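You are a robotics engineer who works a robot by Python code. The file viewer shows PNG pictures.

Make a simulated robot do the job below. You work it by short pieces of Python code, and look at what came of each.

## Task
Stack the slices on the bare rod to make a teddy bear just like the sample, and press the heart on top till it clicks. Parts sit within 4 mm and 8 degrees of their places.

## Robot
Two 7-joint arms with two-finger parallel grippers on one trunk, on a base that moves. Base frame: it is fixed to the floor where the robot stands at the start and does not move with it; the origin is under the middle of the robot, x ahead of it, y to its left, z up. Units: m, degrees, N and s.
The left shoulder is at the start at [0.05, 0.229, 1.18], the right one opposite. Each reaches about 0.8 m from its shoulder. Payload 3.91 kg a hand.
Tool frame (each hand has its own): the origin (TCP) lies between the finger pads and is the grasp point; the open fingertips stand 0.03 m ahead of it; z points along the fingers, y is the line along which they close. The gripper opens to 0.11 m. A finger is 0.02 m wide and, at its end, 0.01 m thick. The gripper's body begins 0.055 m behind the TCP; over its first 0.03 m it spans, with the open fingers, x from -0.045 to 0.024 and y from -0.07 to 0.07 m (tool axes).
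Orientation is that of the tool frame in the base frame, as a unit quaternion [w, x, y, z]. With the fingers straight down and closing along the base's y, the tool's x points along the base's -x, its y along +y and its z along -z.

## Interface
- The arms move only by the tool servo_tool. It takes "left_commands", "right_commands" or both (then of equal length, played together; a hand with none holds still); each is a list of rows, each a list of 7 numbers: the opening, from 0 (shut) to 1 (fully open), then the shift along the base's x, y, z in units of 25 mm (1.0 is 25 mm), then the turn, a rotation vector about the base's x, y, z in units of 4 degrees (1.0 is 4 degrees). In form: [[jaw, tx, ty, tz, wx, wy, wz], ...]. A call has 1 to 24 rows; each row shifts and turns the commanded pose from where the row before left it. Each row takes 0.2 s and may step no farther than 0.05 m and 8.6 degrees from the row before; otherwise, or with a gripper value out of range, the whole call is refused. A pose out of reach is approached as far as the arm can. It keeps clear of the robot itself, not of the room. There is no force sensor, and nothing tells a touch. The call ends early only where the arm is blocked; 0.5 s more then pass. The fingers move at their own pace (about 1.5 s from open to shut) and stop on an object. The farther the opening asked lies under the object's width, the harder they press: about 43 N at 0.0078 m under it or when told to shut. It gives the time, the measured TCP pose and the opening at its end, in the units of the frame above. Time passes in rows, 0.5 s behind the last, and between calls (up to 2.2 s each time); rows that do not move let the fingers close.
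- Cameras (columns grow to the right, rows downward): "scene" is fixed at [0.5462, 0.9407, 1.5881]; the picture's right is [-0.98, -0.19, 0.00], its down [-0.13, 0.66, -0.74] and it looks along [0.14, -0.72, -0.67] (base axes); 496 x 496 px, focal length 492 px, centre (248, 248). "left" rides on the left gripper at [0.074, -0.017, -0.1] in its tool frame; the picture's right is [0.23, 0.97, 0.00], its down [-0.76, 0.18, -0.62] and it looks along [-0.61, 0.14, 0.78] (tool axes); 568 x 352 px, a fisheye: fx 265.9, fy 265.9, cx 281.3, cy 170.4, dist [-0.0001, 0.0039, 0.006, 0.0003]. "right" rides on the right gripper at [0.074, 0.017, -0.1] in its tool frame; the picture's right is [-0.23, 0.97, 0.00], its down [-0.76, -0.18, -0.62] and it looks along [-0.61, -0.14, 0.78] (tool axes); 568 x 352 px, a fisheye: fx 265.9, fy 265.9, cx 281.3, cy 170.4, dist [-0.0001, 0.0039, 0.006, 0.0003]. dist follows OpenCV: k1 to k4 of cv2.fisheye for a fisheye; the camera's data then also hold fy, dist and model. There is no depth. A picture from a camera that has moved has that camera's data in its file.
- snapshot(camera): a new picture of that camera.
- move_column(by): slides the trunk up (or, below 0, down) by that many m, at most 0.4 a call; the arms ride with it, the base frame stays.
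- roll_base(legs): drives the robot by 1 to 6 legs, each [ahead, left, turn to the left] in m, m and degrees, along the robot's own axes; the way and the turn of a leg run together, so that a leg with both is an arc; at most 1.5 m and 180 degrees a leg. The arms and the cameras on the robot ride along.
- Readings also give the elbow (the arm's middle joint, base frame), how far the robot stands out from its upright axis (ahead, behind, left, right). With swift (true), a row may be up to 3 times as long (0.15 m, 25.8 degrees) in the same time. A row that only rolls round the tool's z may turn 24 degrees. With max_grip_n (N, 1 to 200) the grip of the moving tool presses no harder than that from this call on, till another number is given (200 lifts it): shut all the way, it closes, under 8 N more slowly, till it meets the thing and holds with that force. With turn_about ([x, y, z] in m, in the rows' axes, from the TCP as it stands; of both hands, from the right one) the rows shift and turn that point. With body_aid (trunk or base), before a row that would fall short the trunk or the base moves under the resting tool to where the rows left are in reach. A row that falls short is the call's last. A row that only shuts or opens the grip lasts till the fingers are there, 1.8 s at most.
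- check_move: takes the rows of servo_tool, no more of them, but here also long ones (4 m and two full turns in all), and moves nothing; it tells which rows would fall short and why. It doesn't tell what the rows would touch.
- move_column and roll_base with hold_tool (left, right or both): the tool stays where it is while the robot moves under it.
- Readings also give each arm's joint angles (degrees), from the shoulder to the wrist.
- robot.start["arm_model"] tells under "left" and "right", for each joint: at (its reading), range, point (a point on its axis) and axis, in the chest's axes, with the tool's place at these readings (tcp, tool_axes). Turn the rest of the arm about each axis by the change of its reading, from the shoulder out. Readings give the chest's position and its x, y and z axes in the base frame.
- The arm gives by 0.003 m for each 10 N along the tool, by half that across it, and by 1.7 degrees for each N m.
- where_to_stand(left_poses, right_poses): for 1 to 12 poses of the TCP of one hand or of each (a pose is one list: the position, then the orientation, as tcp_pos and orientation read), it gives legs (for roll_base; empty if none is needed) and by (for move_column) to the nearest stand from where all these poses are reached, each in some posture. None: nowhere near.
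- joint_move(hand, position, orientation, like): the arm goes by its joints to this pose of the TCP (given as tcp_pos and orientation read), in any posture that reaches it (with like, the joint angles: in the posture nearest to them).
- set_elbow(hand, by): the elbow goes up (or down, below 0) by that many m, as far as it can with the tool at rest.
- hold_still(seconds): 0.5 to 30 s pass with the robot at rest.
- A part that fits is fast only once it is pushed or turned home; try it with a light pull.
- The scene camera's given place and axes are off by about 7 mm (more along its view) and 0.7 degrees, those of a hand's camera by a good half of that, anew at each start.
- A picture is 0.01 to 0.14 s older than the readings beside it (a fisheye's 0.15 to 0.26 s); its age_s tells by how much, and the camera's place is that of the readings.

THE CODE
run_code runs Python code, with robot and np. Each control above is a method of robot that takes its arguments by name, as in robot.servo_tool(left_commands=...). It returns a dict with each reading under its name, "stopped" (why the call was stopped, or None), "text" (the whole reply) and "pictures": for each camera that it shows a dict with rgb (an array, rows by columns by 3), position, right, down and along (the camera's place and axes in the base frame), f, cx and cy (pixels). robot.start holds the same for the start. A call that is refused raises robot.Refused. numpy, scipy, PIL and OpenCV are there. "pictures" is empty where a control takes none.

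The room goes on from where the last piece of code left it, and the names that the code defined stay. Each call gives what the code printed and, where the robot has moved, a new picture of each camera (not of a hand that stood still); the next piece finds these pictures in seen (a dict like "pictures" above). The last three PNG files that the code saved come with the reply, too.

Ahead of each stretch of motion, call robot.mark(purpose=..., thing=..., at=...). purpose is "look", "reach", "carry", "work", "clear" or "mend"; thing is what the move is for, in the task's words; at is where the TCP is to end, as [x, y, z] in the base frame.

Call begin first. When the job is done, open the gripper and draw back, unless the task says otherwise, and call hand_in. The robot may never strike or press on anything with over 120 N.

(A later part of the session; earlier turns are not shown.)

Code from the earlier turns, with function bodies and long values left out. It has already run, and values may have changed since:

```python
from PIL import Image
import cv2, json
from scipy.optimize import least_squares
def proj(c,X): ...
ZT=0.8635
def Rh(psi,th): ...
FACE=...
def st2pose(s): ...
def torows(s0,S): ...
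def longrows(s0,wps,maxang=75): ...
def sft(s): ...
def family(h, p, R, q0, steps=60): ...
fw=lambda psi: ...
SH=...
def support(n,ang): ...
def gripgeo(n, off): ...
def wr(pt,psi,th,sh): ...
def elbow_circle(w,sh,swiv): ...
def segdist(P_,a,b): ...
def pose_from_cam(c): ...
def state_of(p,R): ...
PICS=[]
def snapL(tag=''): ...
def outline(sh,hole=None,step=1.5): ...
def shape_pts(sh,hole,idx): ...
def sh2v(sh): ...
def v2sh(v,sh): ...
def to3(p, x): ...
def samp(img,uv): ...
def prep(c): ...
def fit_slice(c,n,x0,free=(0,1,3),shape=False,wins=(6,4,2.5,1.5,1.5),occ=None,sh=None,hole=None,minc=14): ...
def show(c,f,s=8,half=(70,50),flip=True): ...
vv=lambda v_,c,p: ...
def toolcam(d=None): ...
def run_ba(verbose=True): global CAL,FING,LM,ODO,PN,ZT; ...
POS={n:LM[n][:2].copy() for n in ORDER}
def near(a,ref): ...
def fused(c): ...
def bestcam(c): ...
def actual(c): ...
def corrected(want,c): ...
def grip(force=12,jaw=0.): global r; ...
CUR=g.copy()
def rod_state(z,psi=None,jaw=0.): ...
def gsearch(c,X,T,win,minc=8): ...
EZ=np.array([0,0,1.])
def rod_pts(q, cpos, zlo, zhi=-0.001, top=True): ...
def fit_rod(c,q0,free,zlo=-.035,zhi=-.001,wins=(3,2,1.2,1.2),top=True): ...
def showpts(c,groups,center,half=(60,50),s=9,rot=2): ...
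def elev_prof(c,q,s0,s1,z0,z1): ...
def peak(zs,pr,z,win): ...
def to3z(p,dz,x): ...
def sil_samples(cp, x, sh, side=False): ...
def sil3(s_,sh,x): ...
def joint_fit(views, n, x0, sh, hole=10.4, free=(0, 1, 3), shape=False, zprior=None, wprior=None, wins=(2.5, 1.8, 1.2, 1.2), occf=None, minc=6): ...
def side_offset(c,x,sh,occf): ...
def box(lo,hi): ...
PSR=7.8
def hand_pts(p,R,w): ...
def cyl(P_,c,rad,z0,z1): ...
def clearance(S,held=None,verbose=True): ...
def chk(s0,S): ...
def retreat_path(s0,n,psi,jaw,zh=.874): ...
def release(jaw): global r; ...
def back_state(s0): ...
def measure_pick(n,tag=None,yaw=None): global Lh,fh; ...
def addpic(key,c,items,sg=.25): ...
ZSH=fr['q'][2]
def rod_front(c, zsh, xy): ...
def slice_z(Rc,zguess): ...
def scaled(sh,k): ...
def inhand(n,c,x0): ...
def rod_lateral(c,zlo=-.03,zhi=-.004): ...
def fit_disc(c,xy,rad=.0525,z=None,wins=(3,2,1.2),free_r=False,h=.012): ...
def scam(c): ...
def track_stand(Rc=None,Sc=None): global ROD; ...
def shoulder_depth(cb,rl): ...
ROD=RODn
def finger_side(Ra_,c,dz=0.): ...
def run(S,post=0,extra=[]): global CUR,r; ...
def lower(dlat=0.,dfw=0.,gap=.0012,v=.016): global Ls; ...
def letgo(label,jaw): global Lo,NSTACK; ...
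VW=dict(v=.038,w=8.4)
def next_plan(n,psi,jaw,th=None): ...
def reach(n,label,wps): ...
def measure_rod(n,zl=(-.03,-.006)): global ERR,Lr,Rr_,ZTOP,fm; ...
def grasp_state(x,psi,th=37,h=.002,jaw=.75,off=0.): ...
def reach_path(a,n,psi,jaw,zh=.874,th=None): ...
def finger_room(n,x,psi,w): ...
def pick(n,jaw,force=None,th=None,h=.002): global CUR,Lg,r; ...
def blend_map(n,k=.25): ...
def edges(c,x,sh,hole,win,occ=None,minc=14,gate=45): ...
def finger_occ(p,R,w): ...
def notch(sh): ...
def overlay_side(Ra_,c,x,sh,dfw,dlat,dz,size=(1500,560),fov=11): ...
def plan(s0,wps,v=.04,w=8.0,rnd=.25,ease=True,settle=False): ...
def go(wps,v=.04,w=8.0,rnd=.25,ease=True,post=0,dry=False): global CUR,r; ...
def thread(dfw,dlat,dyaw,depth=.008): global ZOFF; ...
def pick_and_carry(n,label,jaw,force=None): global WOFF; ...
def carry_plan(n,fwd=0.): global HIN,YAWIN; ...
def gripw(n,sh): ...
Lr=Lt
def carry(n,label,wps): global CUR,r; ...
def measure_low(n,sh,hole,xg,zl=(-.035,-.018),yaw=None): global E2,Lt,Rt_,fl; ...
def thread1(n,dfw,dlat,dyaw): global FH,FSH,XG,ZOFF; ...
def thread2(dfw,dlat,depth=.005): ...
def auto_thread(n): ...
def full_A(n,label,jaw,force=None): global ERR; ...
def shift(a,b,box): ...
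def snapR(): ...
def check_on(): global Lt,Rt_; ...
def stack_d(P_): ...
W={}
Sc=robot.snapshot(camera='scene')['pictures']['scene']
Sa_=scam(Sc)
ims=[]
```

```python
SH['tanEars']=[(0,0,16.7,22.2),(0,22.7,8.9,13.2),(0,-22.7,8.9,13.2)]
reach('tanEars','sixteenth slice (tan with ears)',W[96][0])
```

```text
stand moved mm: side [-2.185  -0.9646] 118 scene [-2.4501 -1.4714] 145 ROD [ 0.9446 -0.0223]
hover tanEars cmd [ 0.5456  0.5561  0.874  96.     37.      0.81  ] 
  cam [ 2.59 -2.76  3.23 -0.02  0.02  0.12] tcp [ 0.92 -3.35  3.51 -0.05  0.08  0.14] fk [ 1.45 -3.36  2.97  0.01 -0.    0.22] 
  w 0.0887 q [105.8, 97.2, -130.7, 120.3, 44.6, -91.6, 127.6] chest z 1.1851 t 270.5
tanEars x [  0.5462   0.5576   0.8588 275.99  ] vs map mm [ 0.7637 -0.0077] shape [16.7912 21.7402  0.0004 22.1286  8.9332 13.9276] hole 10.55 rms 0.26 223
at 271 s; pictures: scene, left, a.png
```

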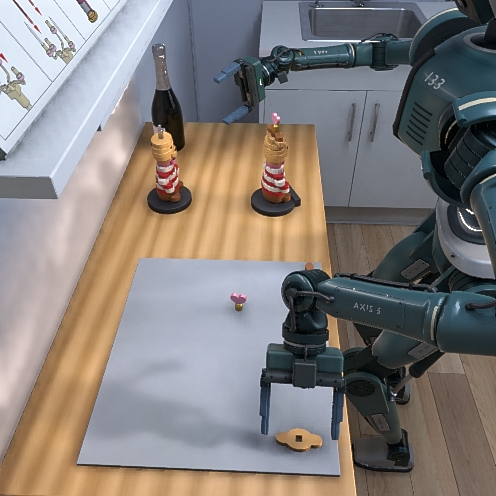

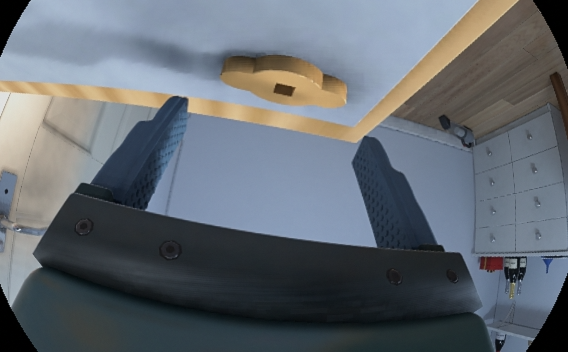

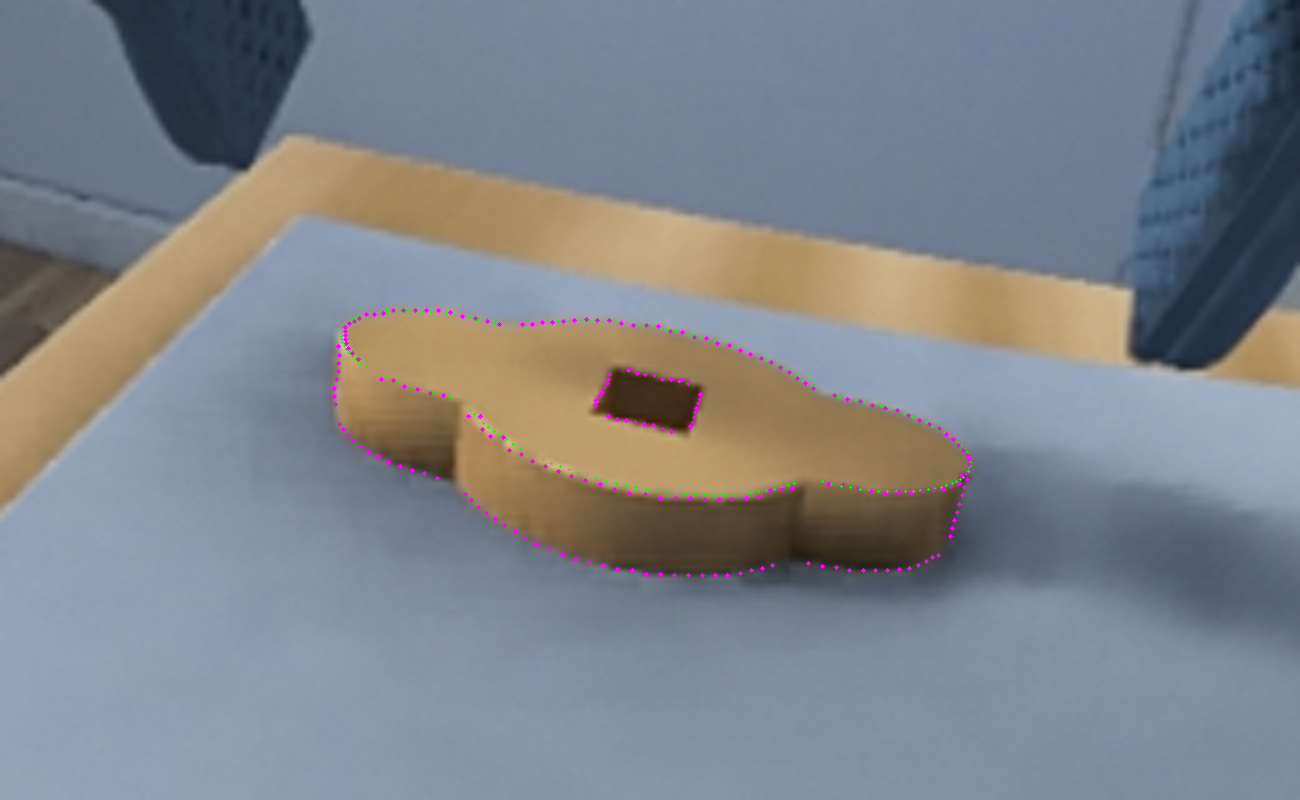

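```python
ERR=None; ZLOW=-.006; pick_and_carry('tanEars','sixteenth slice (tan with ears)',.81,14)
```

```text
room {'tanEars': 8.5}
grip tanEars cmd [ 0.5445  0.5593  0.8471 96.0069 36.9736  0.    ] 
  cam [ 0.66 -1.43  4.02  0.11  0.07  0.09] tcp [-0.84 -1.78  2.77 -0.06  0.11  0.14] fk [ 0.73 -1.86  4.65  0.01  0.12  0.18] 
  w 0.0711 q [94.2, 94.4, -125.2, 117.9, 43.8, -86.4, 131.7] chest z 1.1843 t 273.6
grip width 0.0711 fitted 72.11230481925463
in hand: scale 0.9771 hole from apex fwd,left,up mm [1.3747 0.2709 8.809 ] yaw 0.17 rms 0.36
22 rows; clearance {'sample': (0.067, 17), 'rod': (0.026, 20), 'shelf': (0.051, 20), 'rhand': (0.101, 21), 'stack': (0.044, 21), 'heart': (0.092, 7), 'held-stack': (0.04, 21), 'held-rod': (0.018, 20), 'held-heart': (0.083, 7)} 
  q end [100.  -4. -97.  49.  70. -73.  65.] q range [  96.   -4. -123.   49.   44. -102.   65.] [105.  99. -97. 129.  70. -73. 129.]
check: every row is in reach
over rod tanEars cmd [ 0.9451 -0.022   1.0637  7.4347 37.0686  0.    ] 
  cam [ 0.87 -1.63  4.34 -0.07 -0.4   0.08] tcp [-0.13 -1.96  2.18 -0.   -0.26  0.19] fk [-0.44 -1.8   4.65  0.07 -0.33  0.09] 
  w 0.0711 q [100.0, -4.7, -95.7, 47.5, 69.3, -74.0, 63.5] chest z 1.183 t 279.1
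OFFSET mm: depth -0.07 lateral -1.76 yaw -0.18 | t,df,dz [-1.26 -0.39  2.  ] resid [-1.3 -1.6 -1.2  1.1 -0.4  2.5  0. ] size only 1.58 pitch,roll [ 0.  -0.3]
top z: side 1.0795 size 1.0766 thk 0.0117 rod off track 0.02 rod seen 0.47 side 9.96 rms 0.26 hole 10.69
at 279 s; pictures: scene, left, b.png, a.png
```

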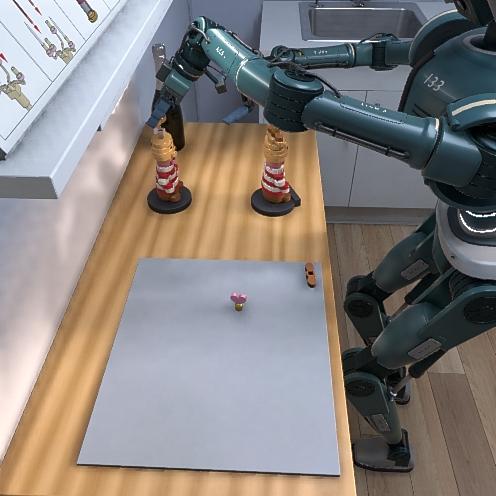

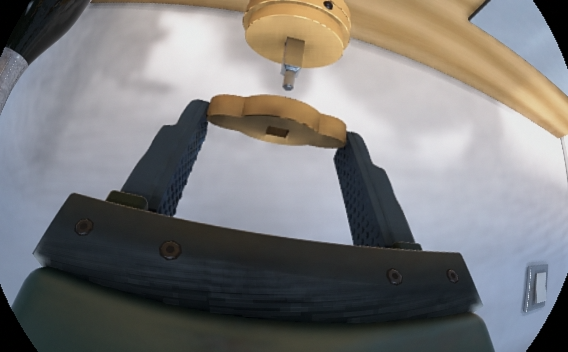

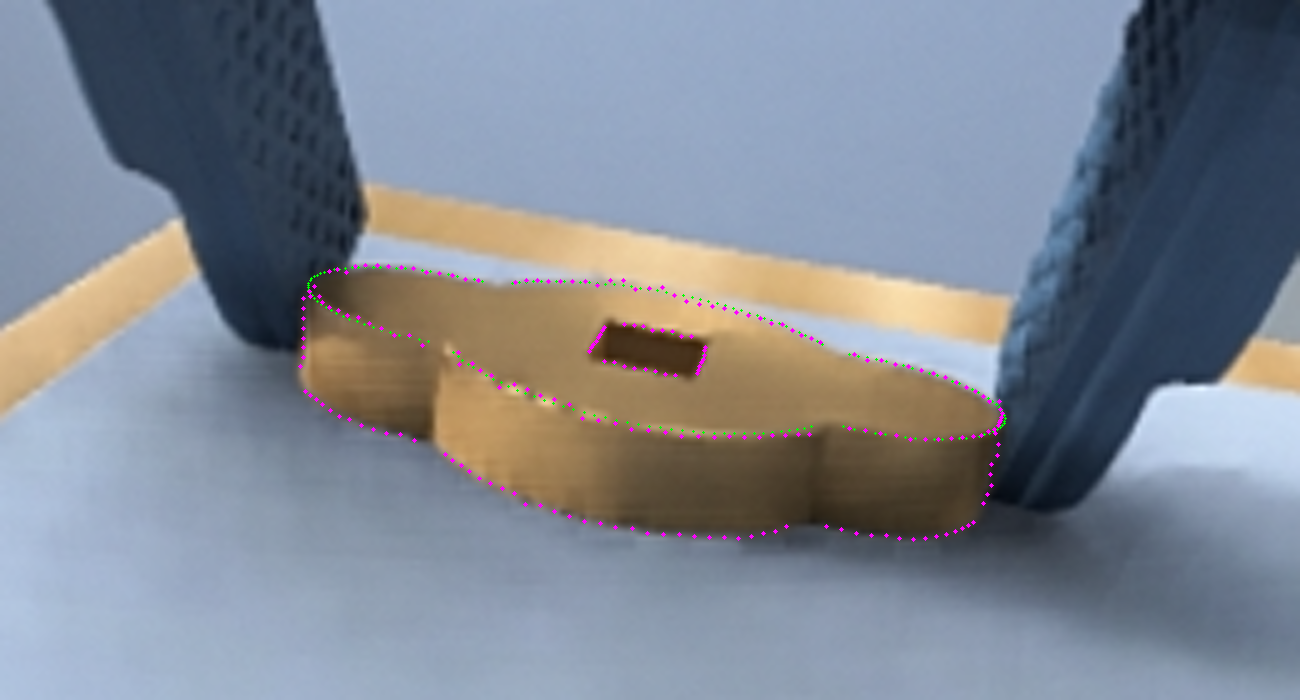

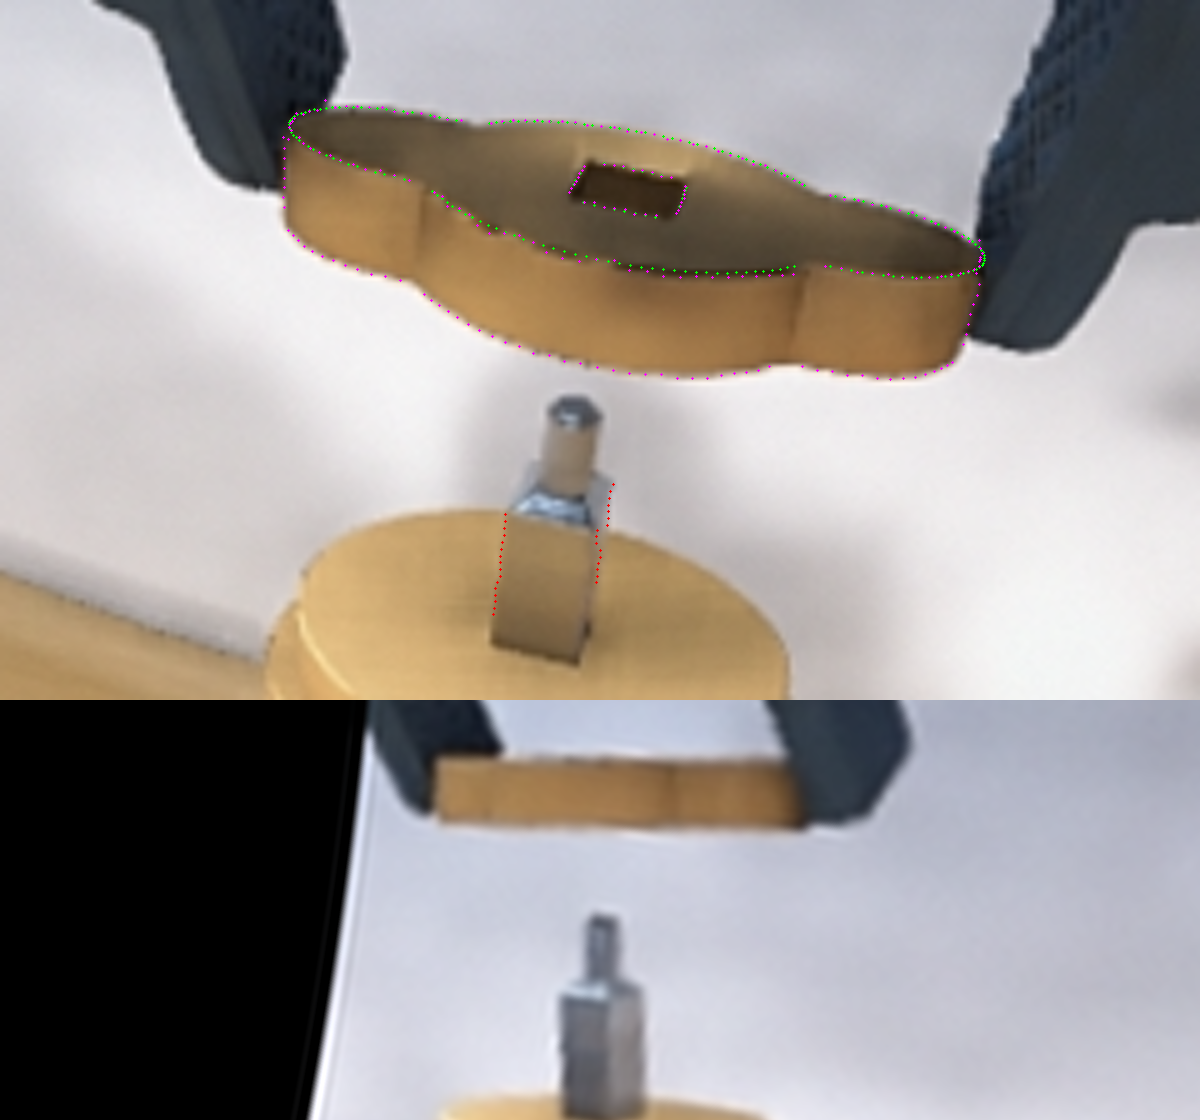

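```python
def pin_lateral(c,z0=1.0455,z1=1.0515):
    l_=fw(PSR+90); v=(np.r_[ROD,0]-c['position'])*[1,1,0]; v/=np.linalg.norm(v); lv=np.cross(EZ,v); q=np.array([0.,5.5]); zz=np.arange(z0,z1,.0005)
    pts=lambda q:np.vstack([np.r_[ROD,0]+q[0]/1e3*l_+s_*q[1]/2e3*lv+zz[:,None]*EZ for s_ in(1,-1)])
    for win in(3,2,1.2):
        X=pts(q); ok,e,nn=gsearch(c,X,np.tile(EZ,(len(X),1)),win)
        q=least_squares(lambda a:((proj(c,pts(a))-e)*nn).sum(1)[ok],q,loss='cauchy',f_scale=.4).x
    return q
def left_edge(c,zlo,zhi,side=9.75):
    f_,l_=fw(PSR),fw(PSR+90); zz=np.arange(zlo,zhi,.0005); a=np.zeros(1)
    pts=lambda a:np.r_[ROD,ZSH]+a[0]/1e3*l_+side/2e3*(l_-f_)+zz[:,None]*EZ
    for win in(3,2,1.2):
        X=pts(a); ok,e,nn=gsearch(c,X,np.tile(EZ,(len(X),1)),win)
        a=least_squares(lambda a:((proj(c,pts(a))-e)*nn).sum(1)[ok],a,loss='cauchy',f_scale=.4).x
    return a[0],e[ok]
for c_ in [p_ for p_ in PICS if p_['tag'].startswith('over rod')][-9:]:
    cb=bestcam(c_); print(c_['tag'],'both edges %.2f'%(rod_lateral(cb,-.012,-.002)[0]*1e3),'left edge %.2f'%left_edge(cb,-.012,-.002)[0],'pin',pin_lateral(cb,1.0455,1.049))
```

```text
over rod pink both edges 0.18 left edge 0.12 pin [0.0649 5.518 ]
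over rod tanB both edges -0.82 left edge -0.92 pin [-0.9247  5.5305]
over rod tanB both edges -0.82 left edge -0.93 pin [-0.9227  5.5294]
over rod muzzle both edges -0.35 left edge -0.33 pin [0.  5.5]
over rod muzzle both edges -0.36 left edge -0.33 pin [0.  5.5]
over rod nose both edges -0.05 left edge -0.07 pin [0.474  7.8818]
over rod eyes both edges 0.12 left edge -0.11 pin [-0.1816  5.7423]
over rod tanA both edges -0.25 left edge -0.22 pin [-0.4359  5.7902]
over rod tanEars both edges 0.50 left edge 0.58 pin [0.4367 5.6286]
at 279 s; pictures: none, as the robot has not moved
```

```python
rod_lateral_old=rod_lateral
def rod_lateral(c,zlo,zhi):
    a,e=left_edge(c,zlo,zhi); return a/1e3,9.75,e
ZTOP-=.001; auto_thread('tanEars')
```

```text
low tanEars cmd [ 0.9449 -0.0202  1.0432  7.4347 37.0686  0.    ] 
  cam [ 1.85 -2.61  3.6   0.07 -0.32  0.12] tcp [-0.27 -3.12  2.62  0.11 -0.48  0.16] fk [-1.09 -3.1   3.57  0.05 -0.4   0.12] 
  w 0.0711 q [98.0, -4.1, -96.4, 49.0, 67.7, -72.8, 65.2] chest z 1.183 t 280.5
LOW lat -0.22 yaw 0.59 pitch/roll [-0.1 -0.4] | depth fused 1.78 side 0.61 finger df+.75dz 0.18 | z 1.0554 side z 1.0563 thk 0.0136 rms 0.30 slip px 0.14
on rod cmd [ 0.9446 -0.0201  1.0317  7.4347 37.0686  0.    ] 
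  cam [ 1.48 -2.89  2.78  0.   -0.28  0.03] tcp [-0.98 -1.11  2.74 -0.04 -0.37  0.08] fk [-0.88 -2.08  3.44  0.04 -0.34  0.17] 
  w 0.0711 q [96.9, -3.7, -96.8, 49.8, 66.7, -72.1, 66.1] chest z 1.183 t 281.5
slip in hand px [-0.0787  0.0083] pitch,roll [-0.  -0.3] rms 0.31 | top z by side 1.0442 (thk 0.0146), aimed 1.0465
at 282 s; pictures: scene, left, c.png, a.png
```

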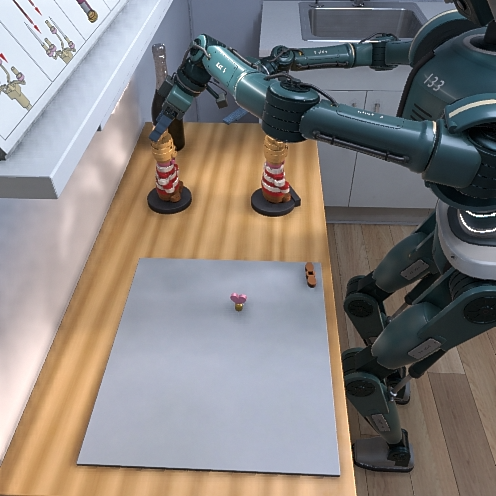

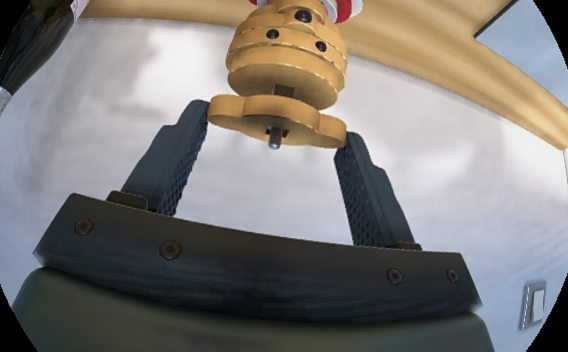

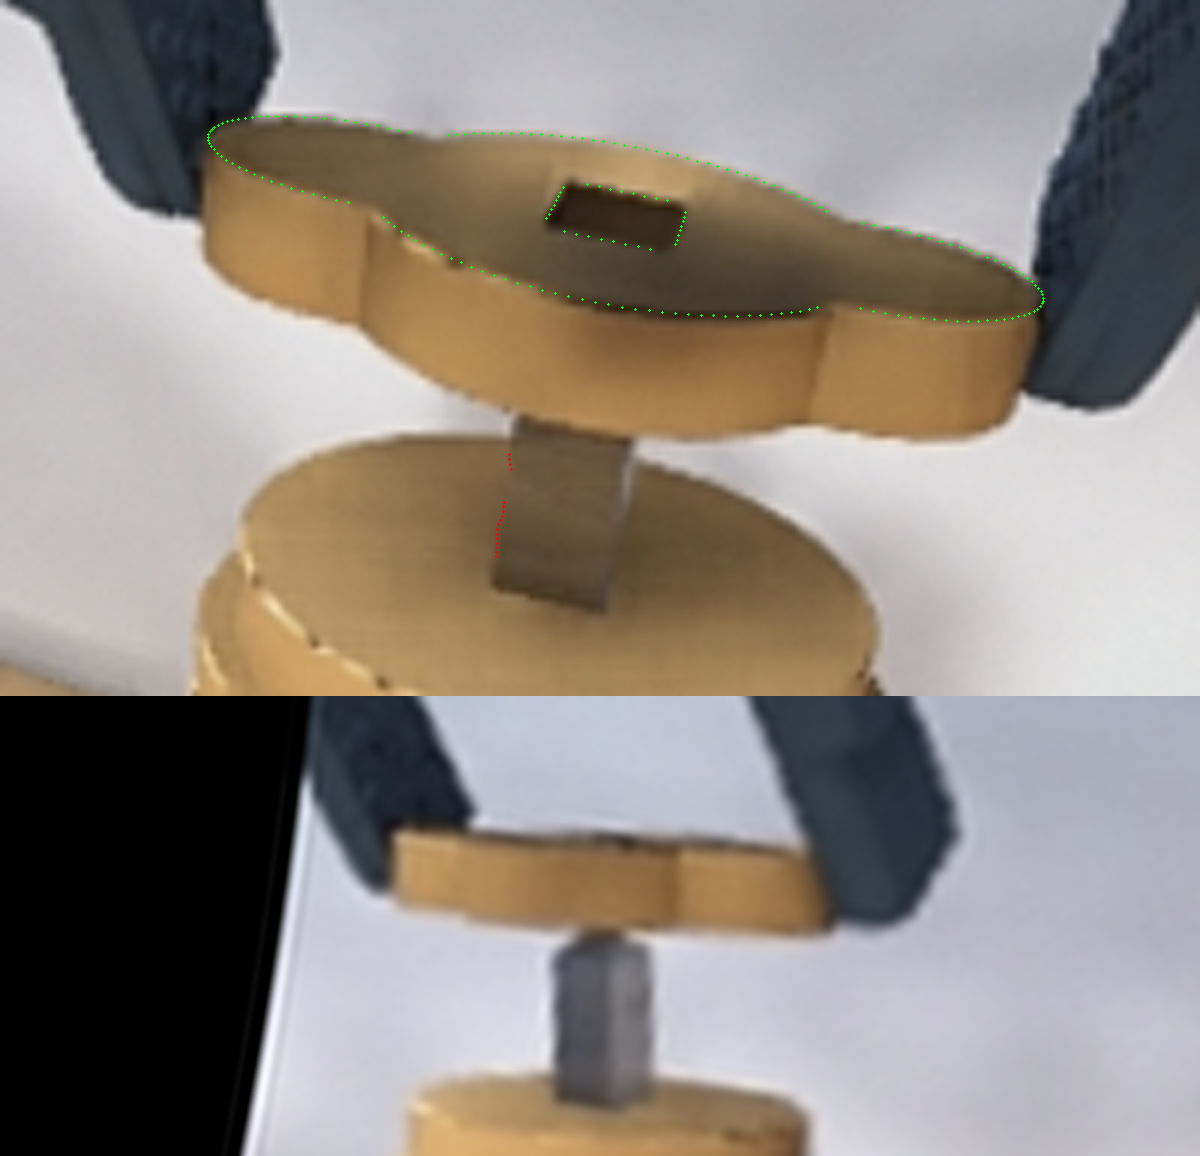

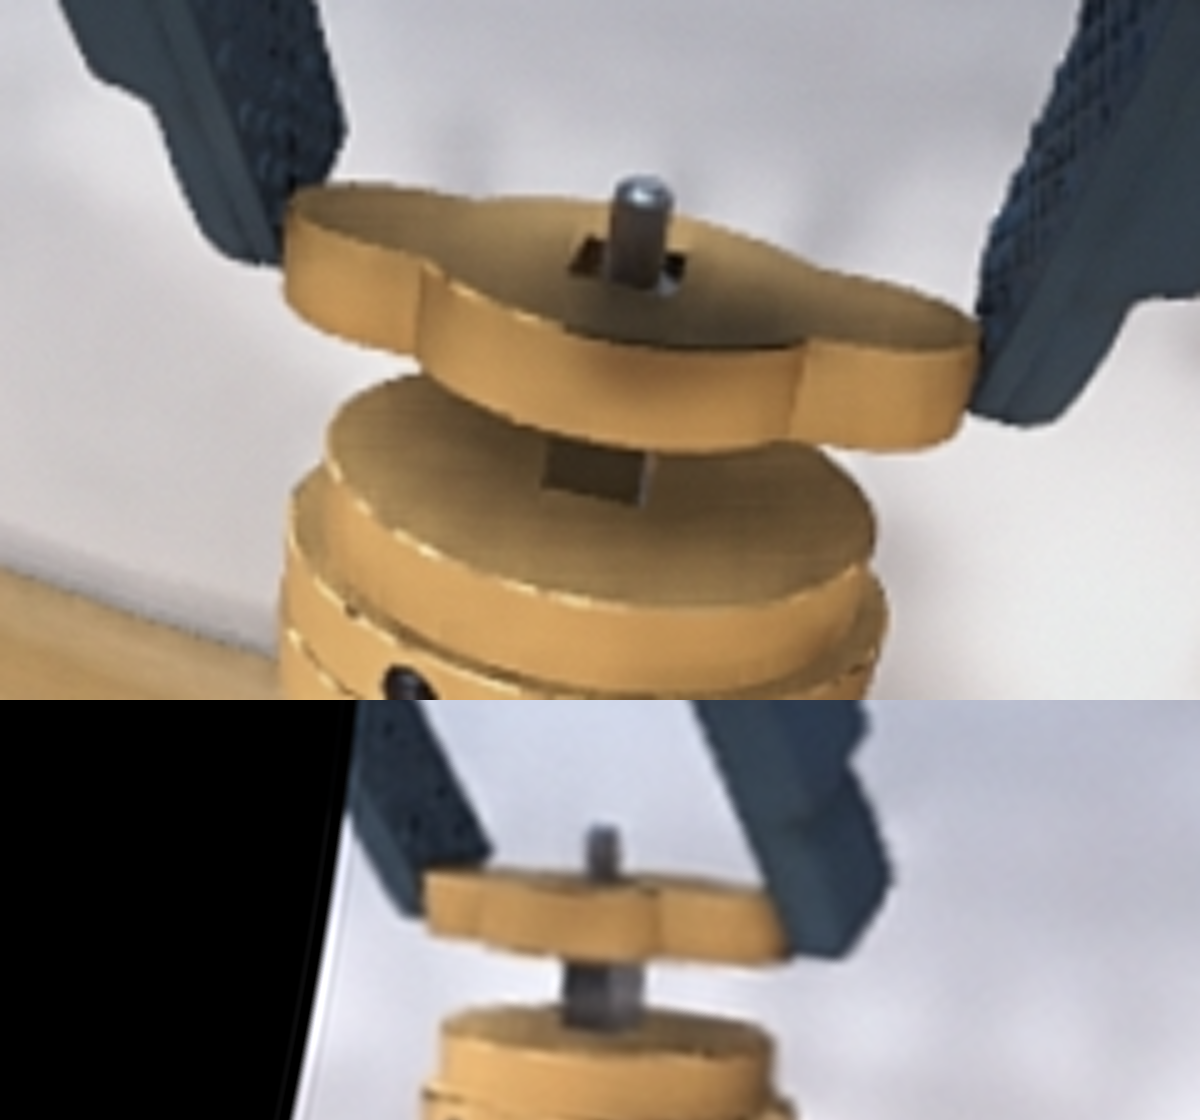

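```python
ZOFF=-.0013
lower(0.,.0001,gap=.001,v=.008); letgo('sixteenth slice',.82)
W={}; SH['brEars']=[(0,0,9.3,9.3),(0,19.5,8.6,13.6),(0,-19.5,8.6,13.6)]
for psi in(13.2,-166.8):
    W[psi]=next_plan('brEars',psi,.76); print(psi,W[psi][1],POS['brEars'])
    g=W[psi][0][-1].copy(); g[2]=.846; S=plan(CUR,W[psi][0]+[g],**VW); clearance(S); chk(CUR,S)
```

```text
seat cmd [ 0.9447 -0.0201  1.0202  7.4347 37.0686  0.    ] 
  cam [ 0.55 -3.47  3.77  0.   -0.38  0.08] tcp [ 0.22 -3.82  3.05 -0.04 -0.37  0.08] fk [-1.65 -3.05  3.27  0.02 -0.41  0.14] 
  w 0.0711 q [95.8, -3.7, -97.2, 50.1, 65.9, -71.4, 66.9] chest z 1.183 t 282.2
released cmd [ 0.9447 -0.0201  1.0202  7.4347 37.0686  0.82  ] 
  cam [-0.16 -3.22  4.23 -0.52 -0.31  0.06] tcp [ 0.38 -3.47  3.17 -0.51 -0.26  0.11] fk [-1.23 -2.73  3.7  -0.47 -0.35  0.07] 
  w 0.0899 q [95.8, -3.4, -97.1, 50.4, 65.9, -71.1, 66.5] chest z 1.183 t 283.0
settled by mm [ 0.4374  0.016  -1.7047] px [ 0.2712 -2.7667] yaw 187.6
16 rows; clearance {'sample': (0.062, 2), 'rod': (0.016, 2), 'shelf': (0.072, 1), 'rhand': (0.091, 0), 'stack': (0.009, 0), 'heart': (0.11, 11), 'ikfail': (np.float64(0.044), 15)} 
  q end [  99.   20. -144.  142.   32.  -86.  152.] q range [  96.   -1. -144.   55.   32.  -92.   69.] [101.  43. -96. 142.  66. -73. 152.]
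check: left hand would fall short: row 12, 13, 14 (row 12: joint 4 at its end (1 is at the shoulder); short by 0.006 m and 0.0 degrees; the last pose is in reach with the trunk moved by 0.1 m; with body_aid the robot looks for a place from which the rows are in reach)
13.2 False [0.5644 0.1908]
17 rows; clearance {'sample': (0.062, 2), 'rod': (0.016, 2), 'shelf': (0.072, 1), 'rhand': (0.091, 0), 'stack': (0.009, 0), 'heart': (0.11, 11), 'ikfail': (np.float64(0.025), 16)} 
  q end [  92.   25. -145.  142.   24.  -90.  150.] q range [  92.   -1. -145.   55.   24.  -92.   69.] [101.  43. -96. 142.  66. -73. 151.]
check: left hand would fall short: row 13, 14, 15 (row 13: joint 4 at its end (1 is at the shoulder); short by 0.036 m and 0.0 degrees; the last pose is in reach with the trunk moved by 0.05 m; with body_aid the robot looks for a place from which the rows are in reach)
24 rows; clearance {'sample': (0.064, 1), 'rod': (0.025, 2), 'shelf': (0.071, 1), 'rhand': (0.091, 0), 'stack': (0.01, 0), 'heart': (0.05, 23)} 
  q end [  73.   52.  -93.  109.  109.  -91. -111.] q range [  73.   -1.  -97.   56.   66.  -94. -111.] [100.  54. -86. 111. 120. -52.  69.]
check: every row is in reach
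-166.8 True [0.5644 0.1908]
25 rows; clearance {'sample': (0.064, 1), 'rod': (0.025, 2), 'shelf': (0.071, 1), 'rhand': (0.091, 0), 'stack': (0.009, 0), 'heart': (0.032, 24)} 
  q end [  70.   50.  -94.  106.  107.  -89. -113.] q range [  70.   -1.  -97.   56.   66.  -94. -113.] [100.  54. -86. 111. 120. -52.  69.]
check: every row is in reach
at 283 s; pictures: scene, left, b.png
```

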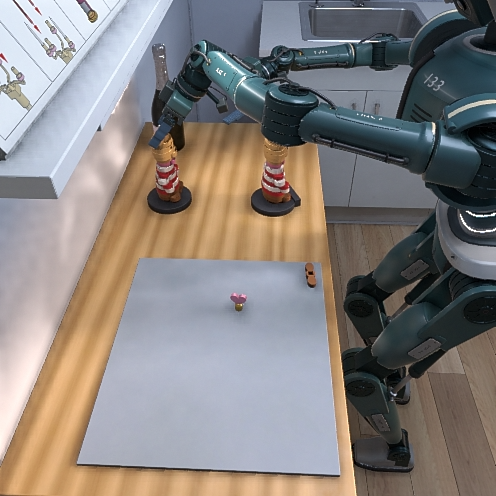

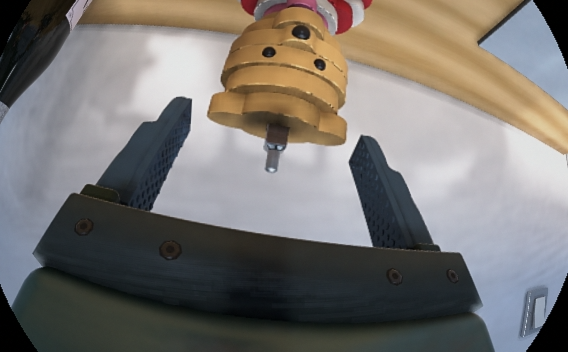

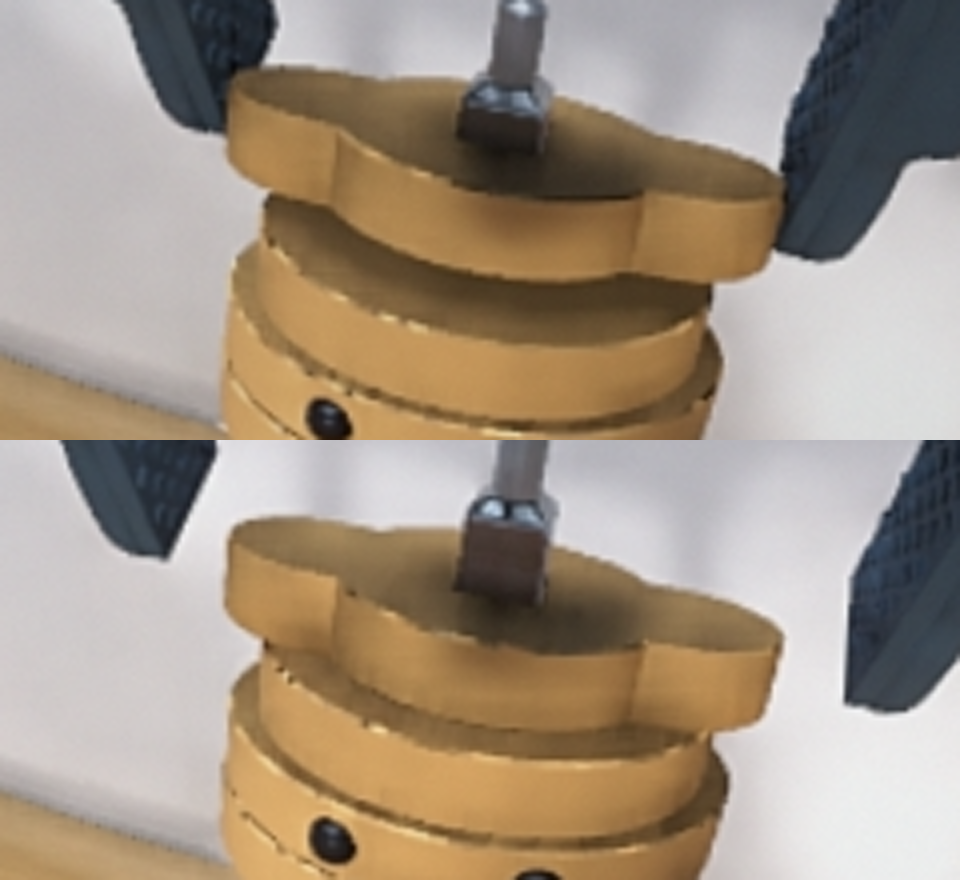

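```python
reach('brEars','last slice (brown ears)',W[-166.8][0])
```

```text
stand moved mm: side [-2.2371 -1.0744] 116 scene [-2.4371 -1.4943] 146 ROD [ 0.9446 -0.0224]
hover brEars cmd [   0.5658    0.1912    0.874  -166.8      37.        0.76  ] 
  cam [-0.74 -2.15  3.69 -0.11  0.14  0.05] tcp [-0.62 -1.43  3.72 -0.16  0.12  0.23] fk [-1.26 -2.4   1.98 -0.15  0.14  0.17] 
  w 0.0844 q [72.5, 51.5, -92.4, 108.8, 109.4, -91.1, -111.2] chest z 1.1845 t 288.8
brEars x [ 0.5614  0.1897  0.8588 13.1183] vs map mm [-2.9695 -1.1081] shape [ 9.8828 10.9722 -0.0001 20.7626  8.9415 12.7382] hole 10.69 rms 0.26 217
at 289 s; pictures: scene, left, a.png
```

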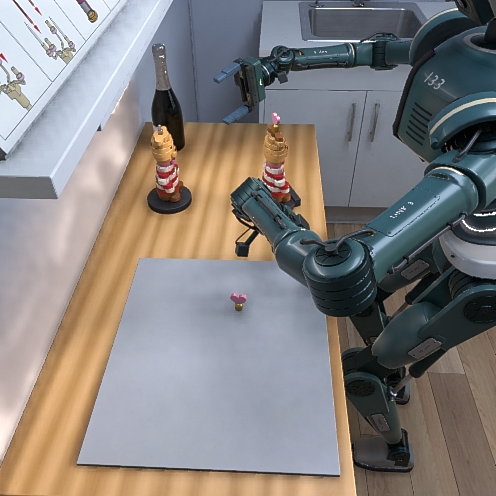

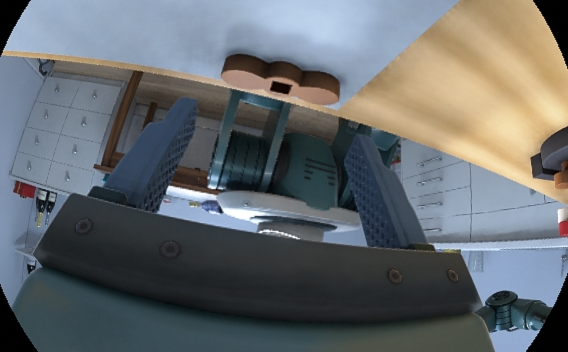

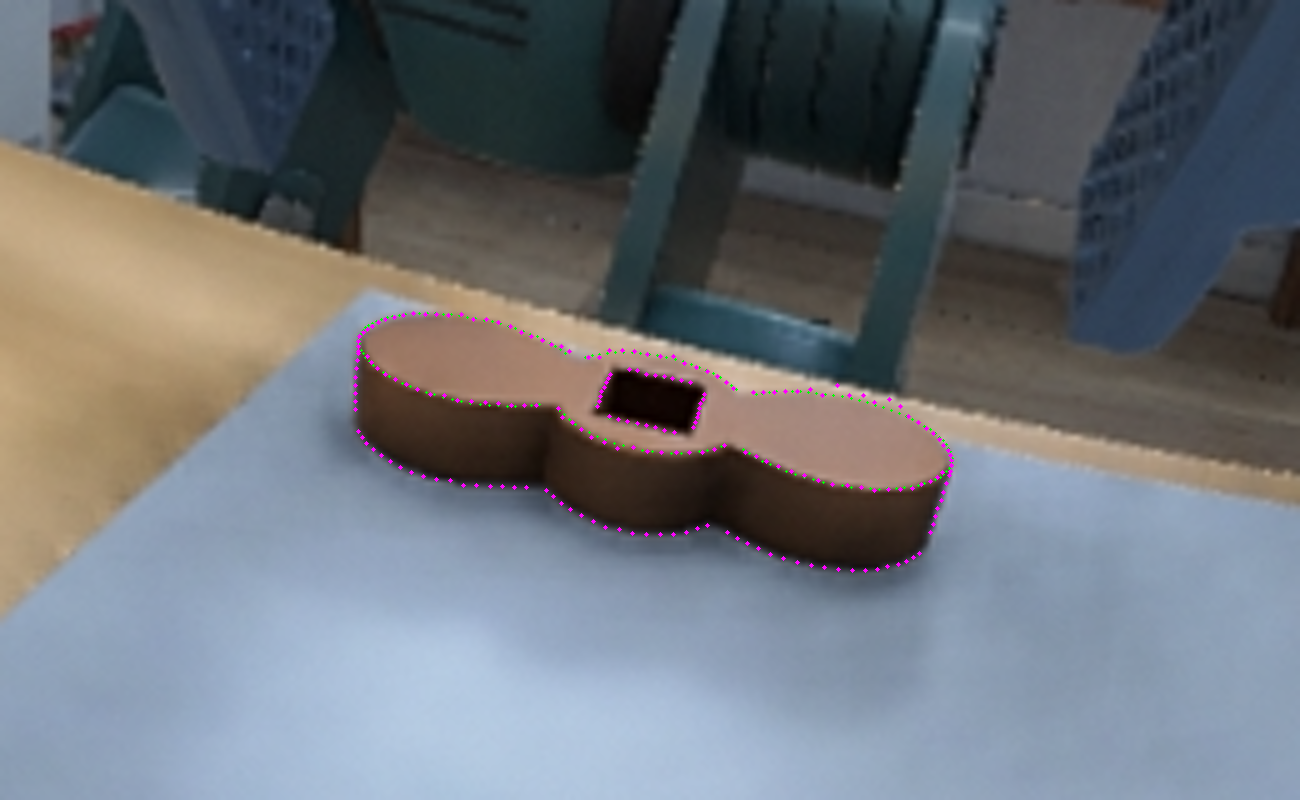

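```python
ERR=None; wps=pick_and_carry('brEars','last slice (brown ears)',.76,14)
```

```text
room {'brEars': 8.3}
grip brEars cmd [   0.5645    0.1923    0.8472 -166.7455   36.8641    0.    ] 
  cam [-2.54 -1.24  3.26 -0.26 -0.15  0.02] tcp [-1.39 -2.13  2.89 -0.29 -0.24  0.06] fk [-2.   -2.99  2.25 -0.28 -0.28  0.12] 
  w 0.0651 q [69.7, 50.8, -93.5, 107.4, 106.2, -88.7, -112.6] chest z 1.1845 t 291.4
grip width 0.0651 fitted 67.00166528732787
in hand: scale 0.9912 hole from apex fwd,left,up mm [0.4533 0.3445 9.1863] yaw -0.17 rms 0.2
24 rows; clearance {'sample': (0.078, 21), 'rod': (0.029, 22), 'shelf': (0.052, 22), 'rhand': (0.101, 23), 'stack': (0.033, 23), 'heart': (0.044, 0), 'held-stack': (0.029, 23), 'held-rod': (0.017, 22), 'held-heart': (0.12, 3)} 
  q end [100.  -5. -98.  47.  71. -73.  64.] q range [  71.   -5.  -98.   47.   71.  -93. -112.] [103.  53. -84. 111. 119. -54.  64.]
check: every row is in reach
over rod brEars cmd [ 0.946  -0.022   1.0633  7.7748 36.6454  0.    ] 
  cam [-0.08 -3.23  3.98 -0.15  0.11 -0.01] tcp [-1.44 -2.1   3.25 -0.27  0.15  0.04] fk [-0.54 -2.3   3.61 -0.21  0.15  0.08] 
  w 0.0651 q [101.2, -4.9, -98.6, 47.5, 72.0, -72.7, 64.1] chest z 1.1823 t 297.5
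OFFSET mm: depth -0.53 lateral -1.54 yaw -0.39 | t,df,dz [-0.62 -0.36  0.4 ] resid [-0.5 -0.8 -0.7  0.9 -0.4  0.5 -0.2] size only 0.44 pitch,roll [-0.1 -0.2]
top z: side 1.0770 size 1.0762 thk 0.0112 rod off track 0.11 rod seen -0.51 side 9.75 rms 0.27 hole 10.73
at 298 s; pictures: scene, left, b.png, a.png
```

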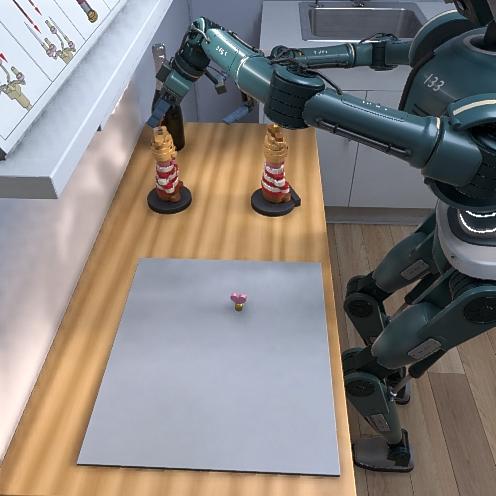

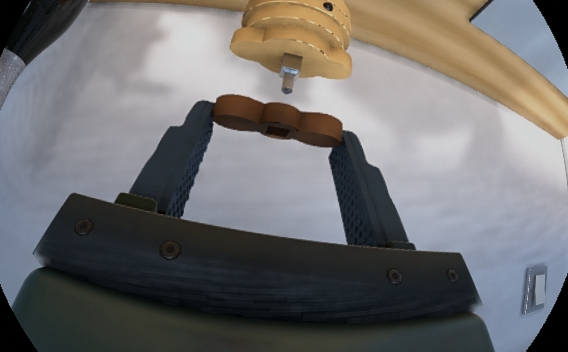

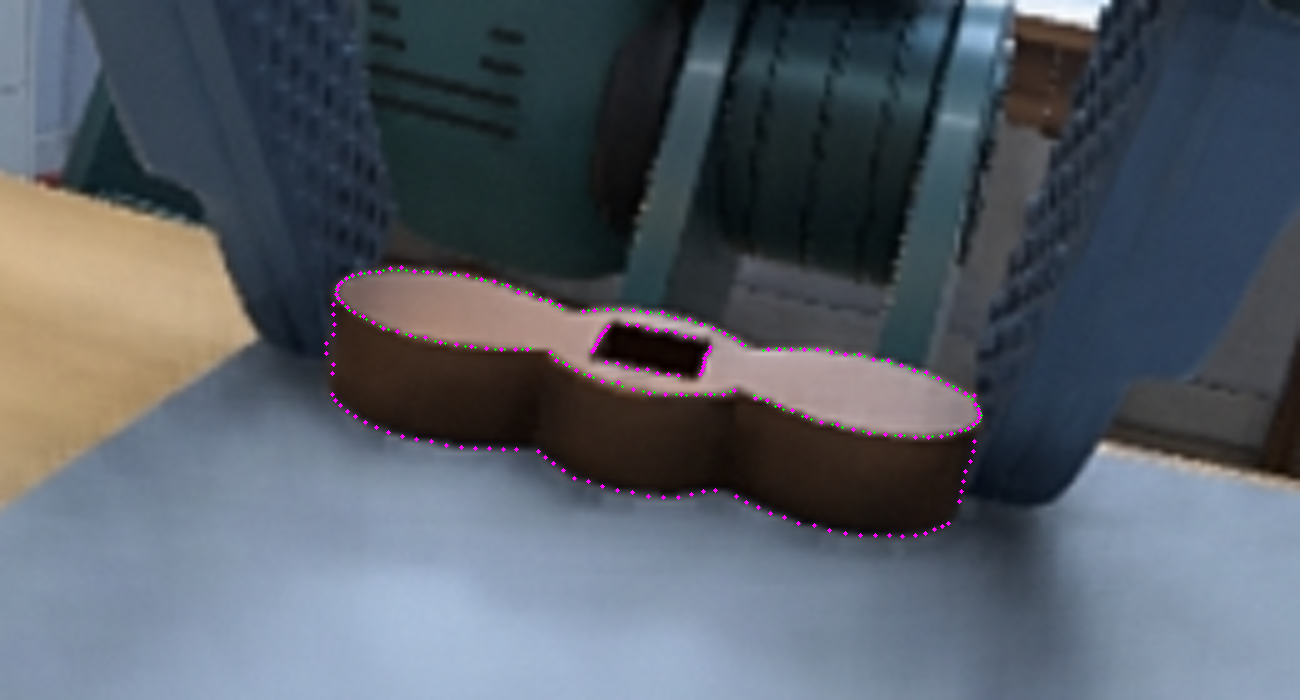

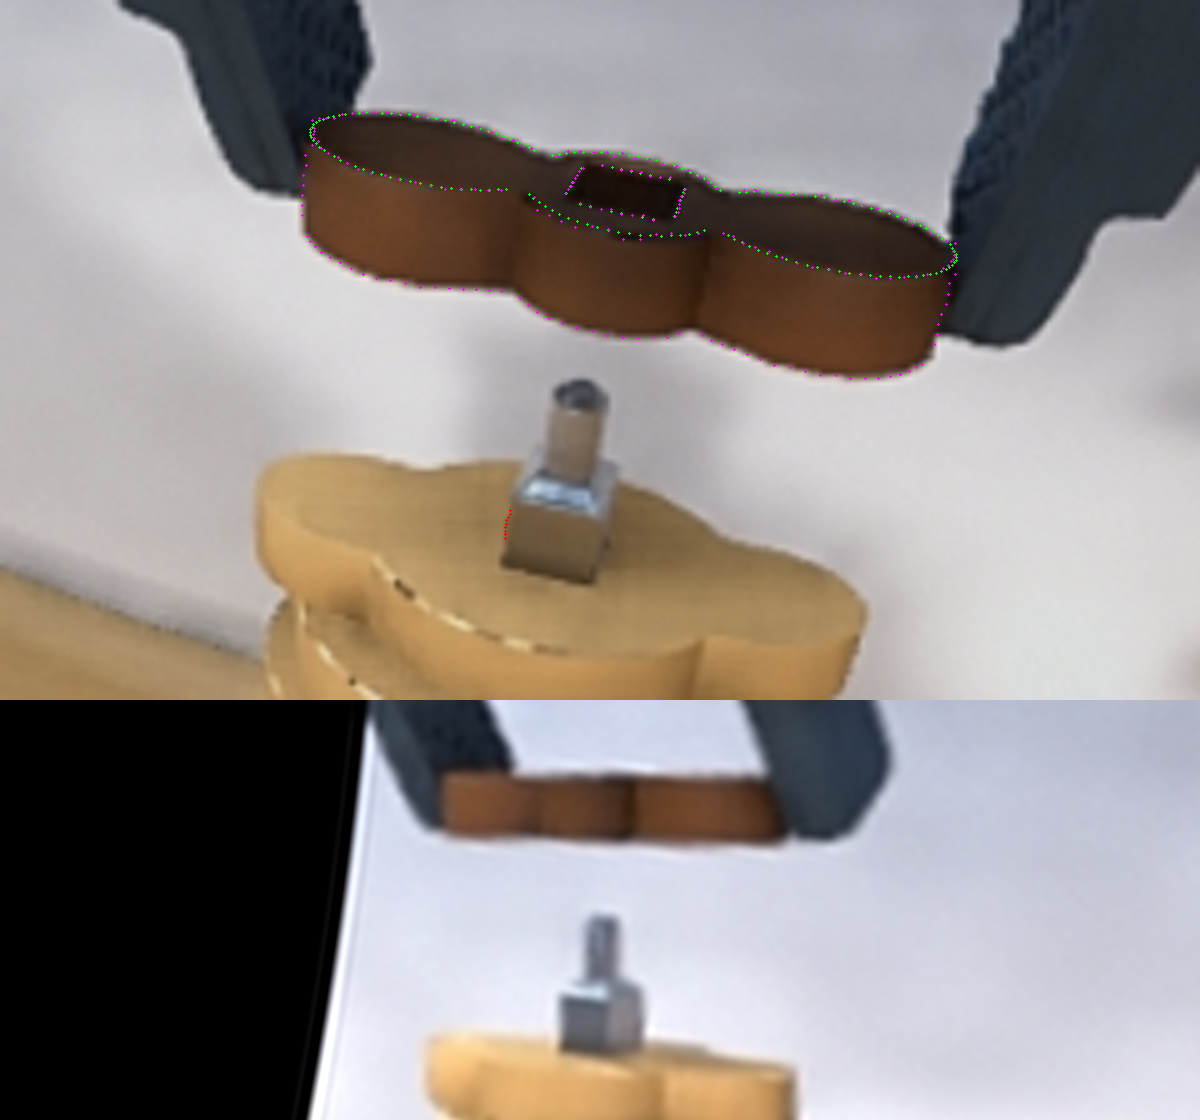

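```python
print(pin_lateral(bestcam(Lr)))
ZLOW=-.0005; thread1('brEars',ERR['fw']*.8,ERR['lat']-.0001,0.)
```

```text
[-0.8064  5.8637]
low brEars cmd [ 0.9462 -0.0203  1.0443  7.7748 36.6454  0.    ] 
  cam [-0.09 -2.08  4.32 -0.27  0.21 -0.03] tcp [-2.43 -3.89  4.18 -0.27  0.15  0.04] fk [-1.12 -1.85  4.79 -0.12  0.2  -0.03] 
  w 0.0651 q [99.6, -4.0, -99.2, 49.3, 70.5, -71.6, 65.9] chest z 1.1823 t 298.6
LOW lat 0.23 yaw 0.43 pitch/roll [-0.1 -0.3] | depth fused 0.31 side -0.44 finger df+.75dz 1.37 | z 1.0580 side z 1.0603 thk 0.0121 rms 0.25 slip px 0.04
at 299 s; pictures: scene, left, a.png
```

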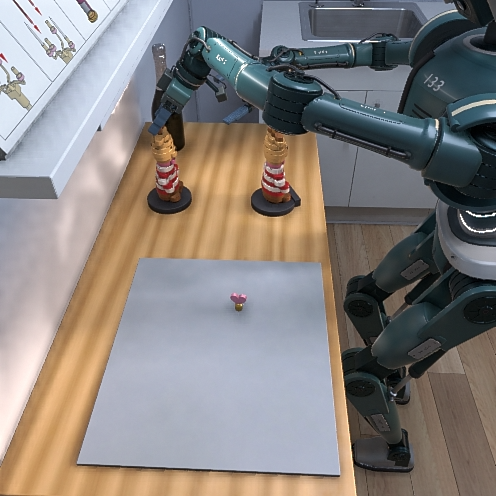

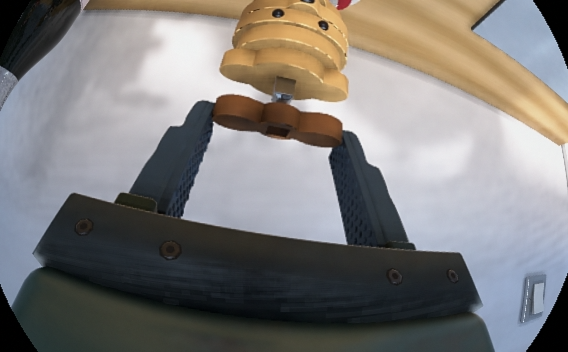

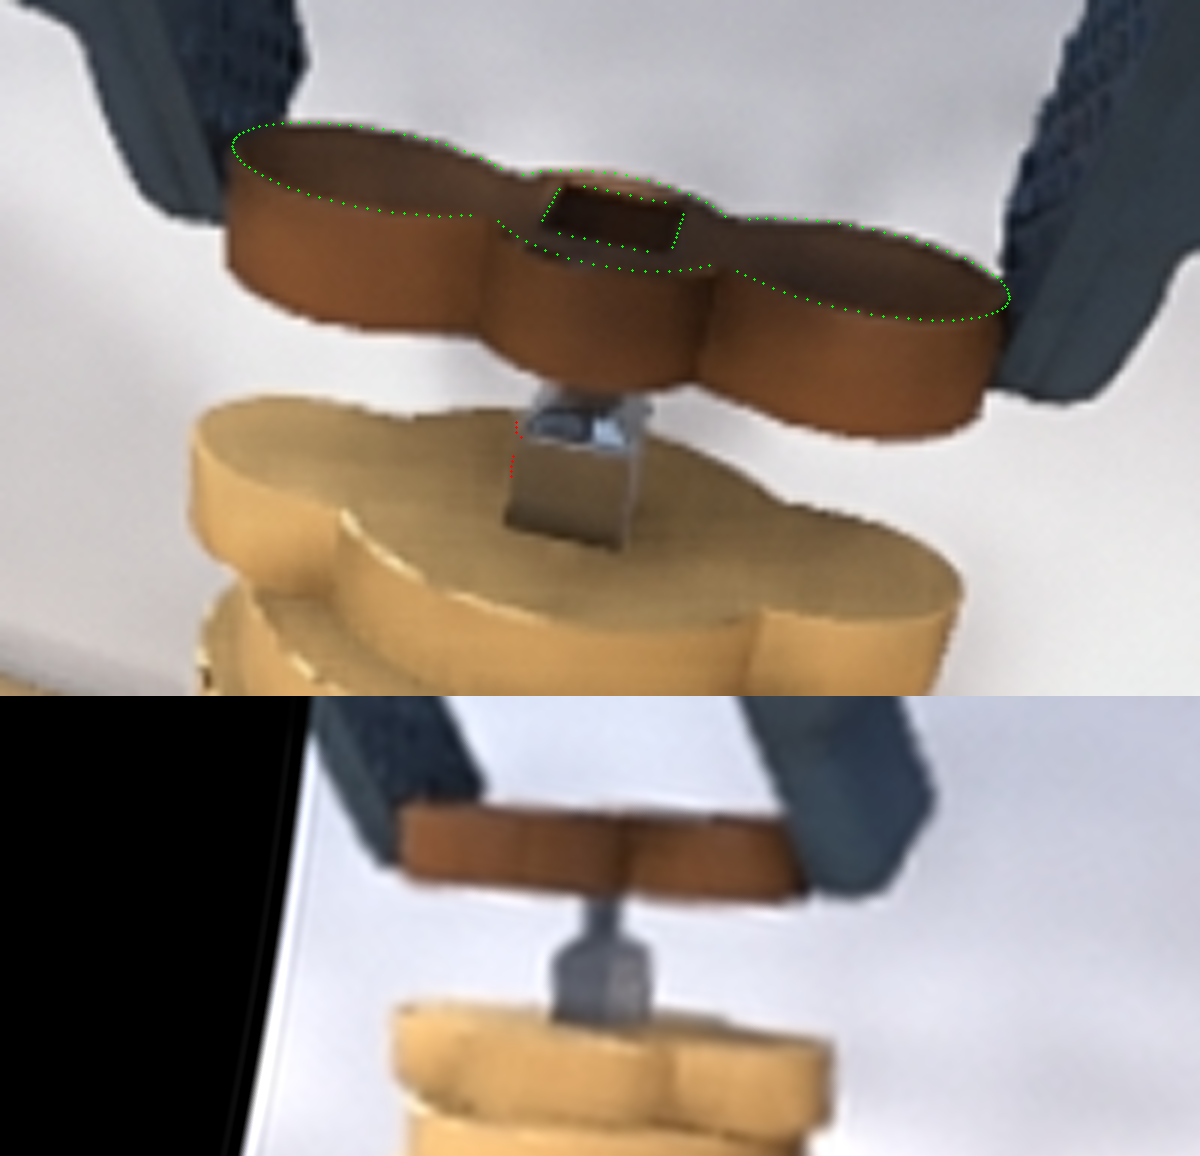

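```python
thread2(-.0002,.0003,depth=.006)
```

```text
on rod cmd [ 0.9464 -0.0206  1.0318  7.7748 36.6454  0.    ] 
  cam [ 1.13 -2.12  3.31 -0.25  0.01  0.03] tcp [-0.83 -2.42  3.26 -0.16  0.04  0.01] fk [-0.37 -2.01  3.27 -0.09  0.08  0.01] 
  w 0.0651 q [98.2, -4.2, -99.6, 49.0, 69.6, -70.7, 66.4] chest z 1.1822 t 299.8
slip in hand px [-0.1436 -0.0615] pitch,roll [-0.2 -0.3] rms 0.34 | top z by side 1.0434 (thk 0.0161), aimed 1.0455
at 300 s; pictures: scene, left, a.png
```

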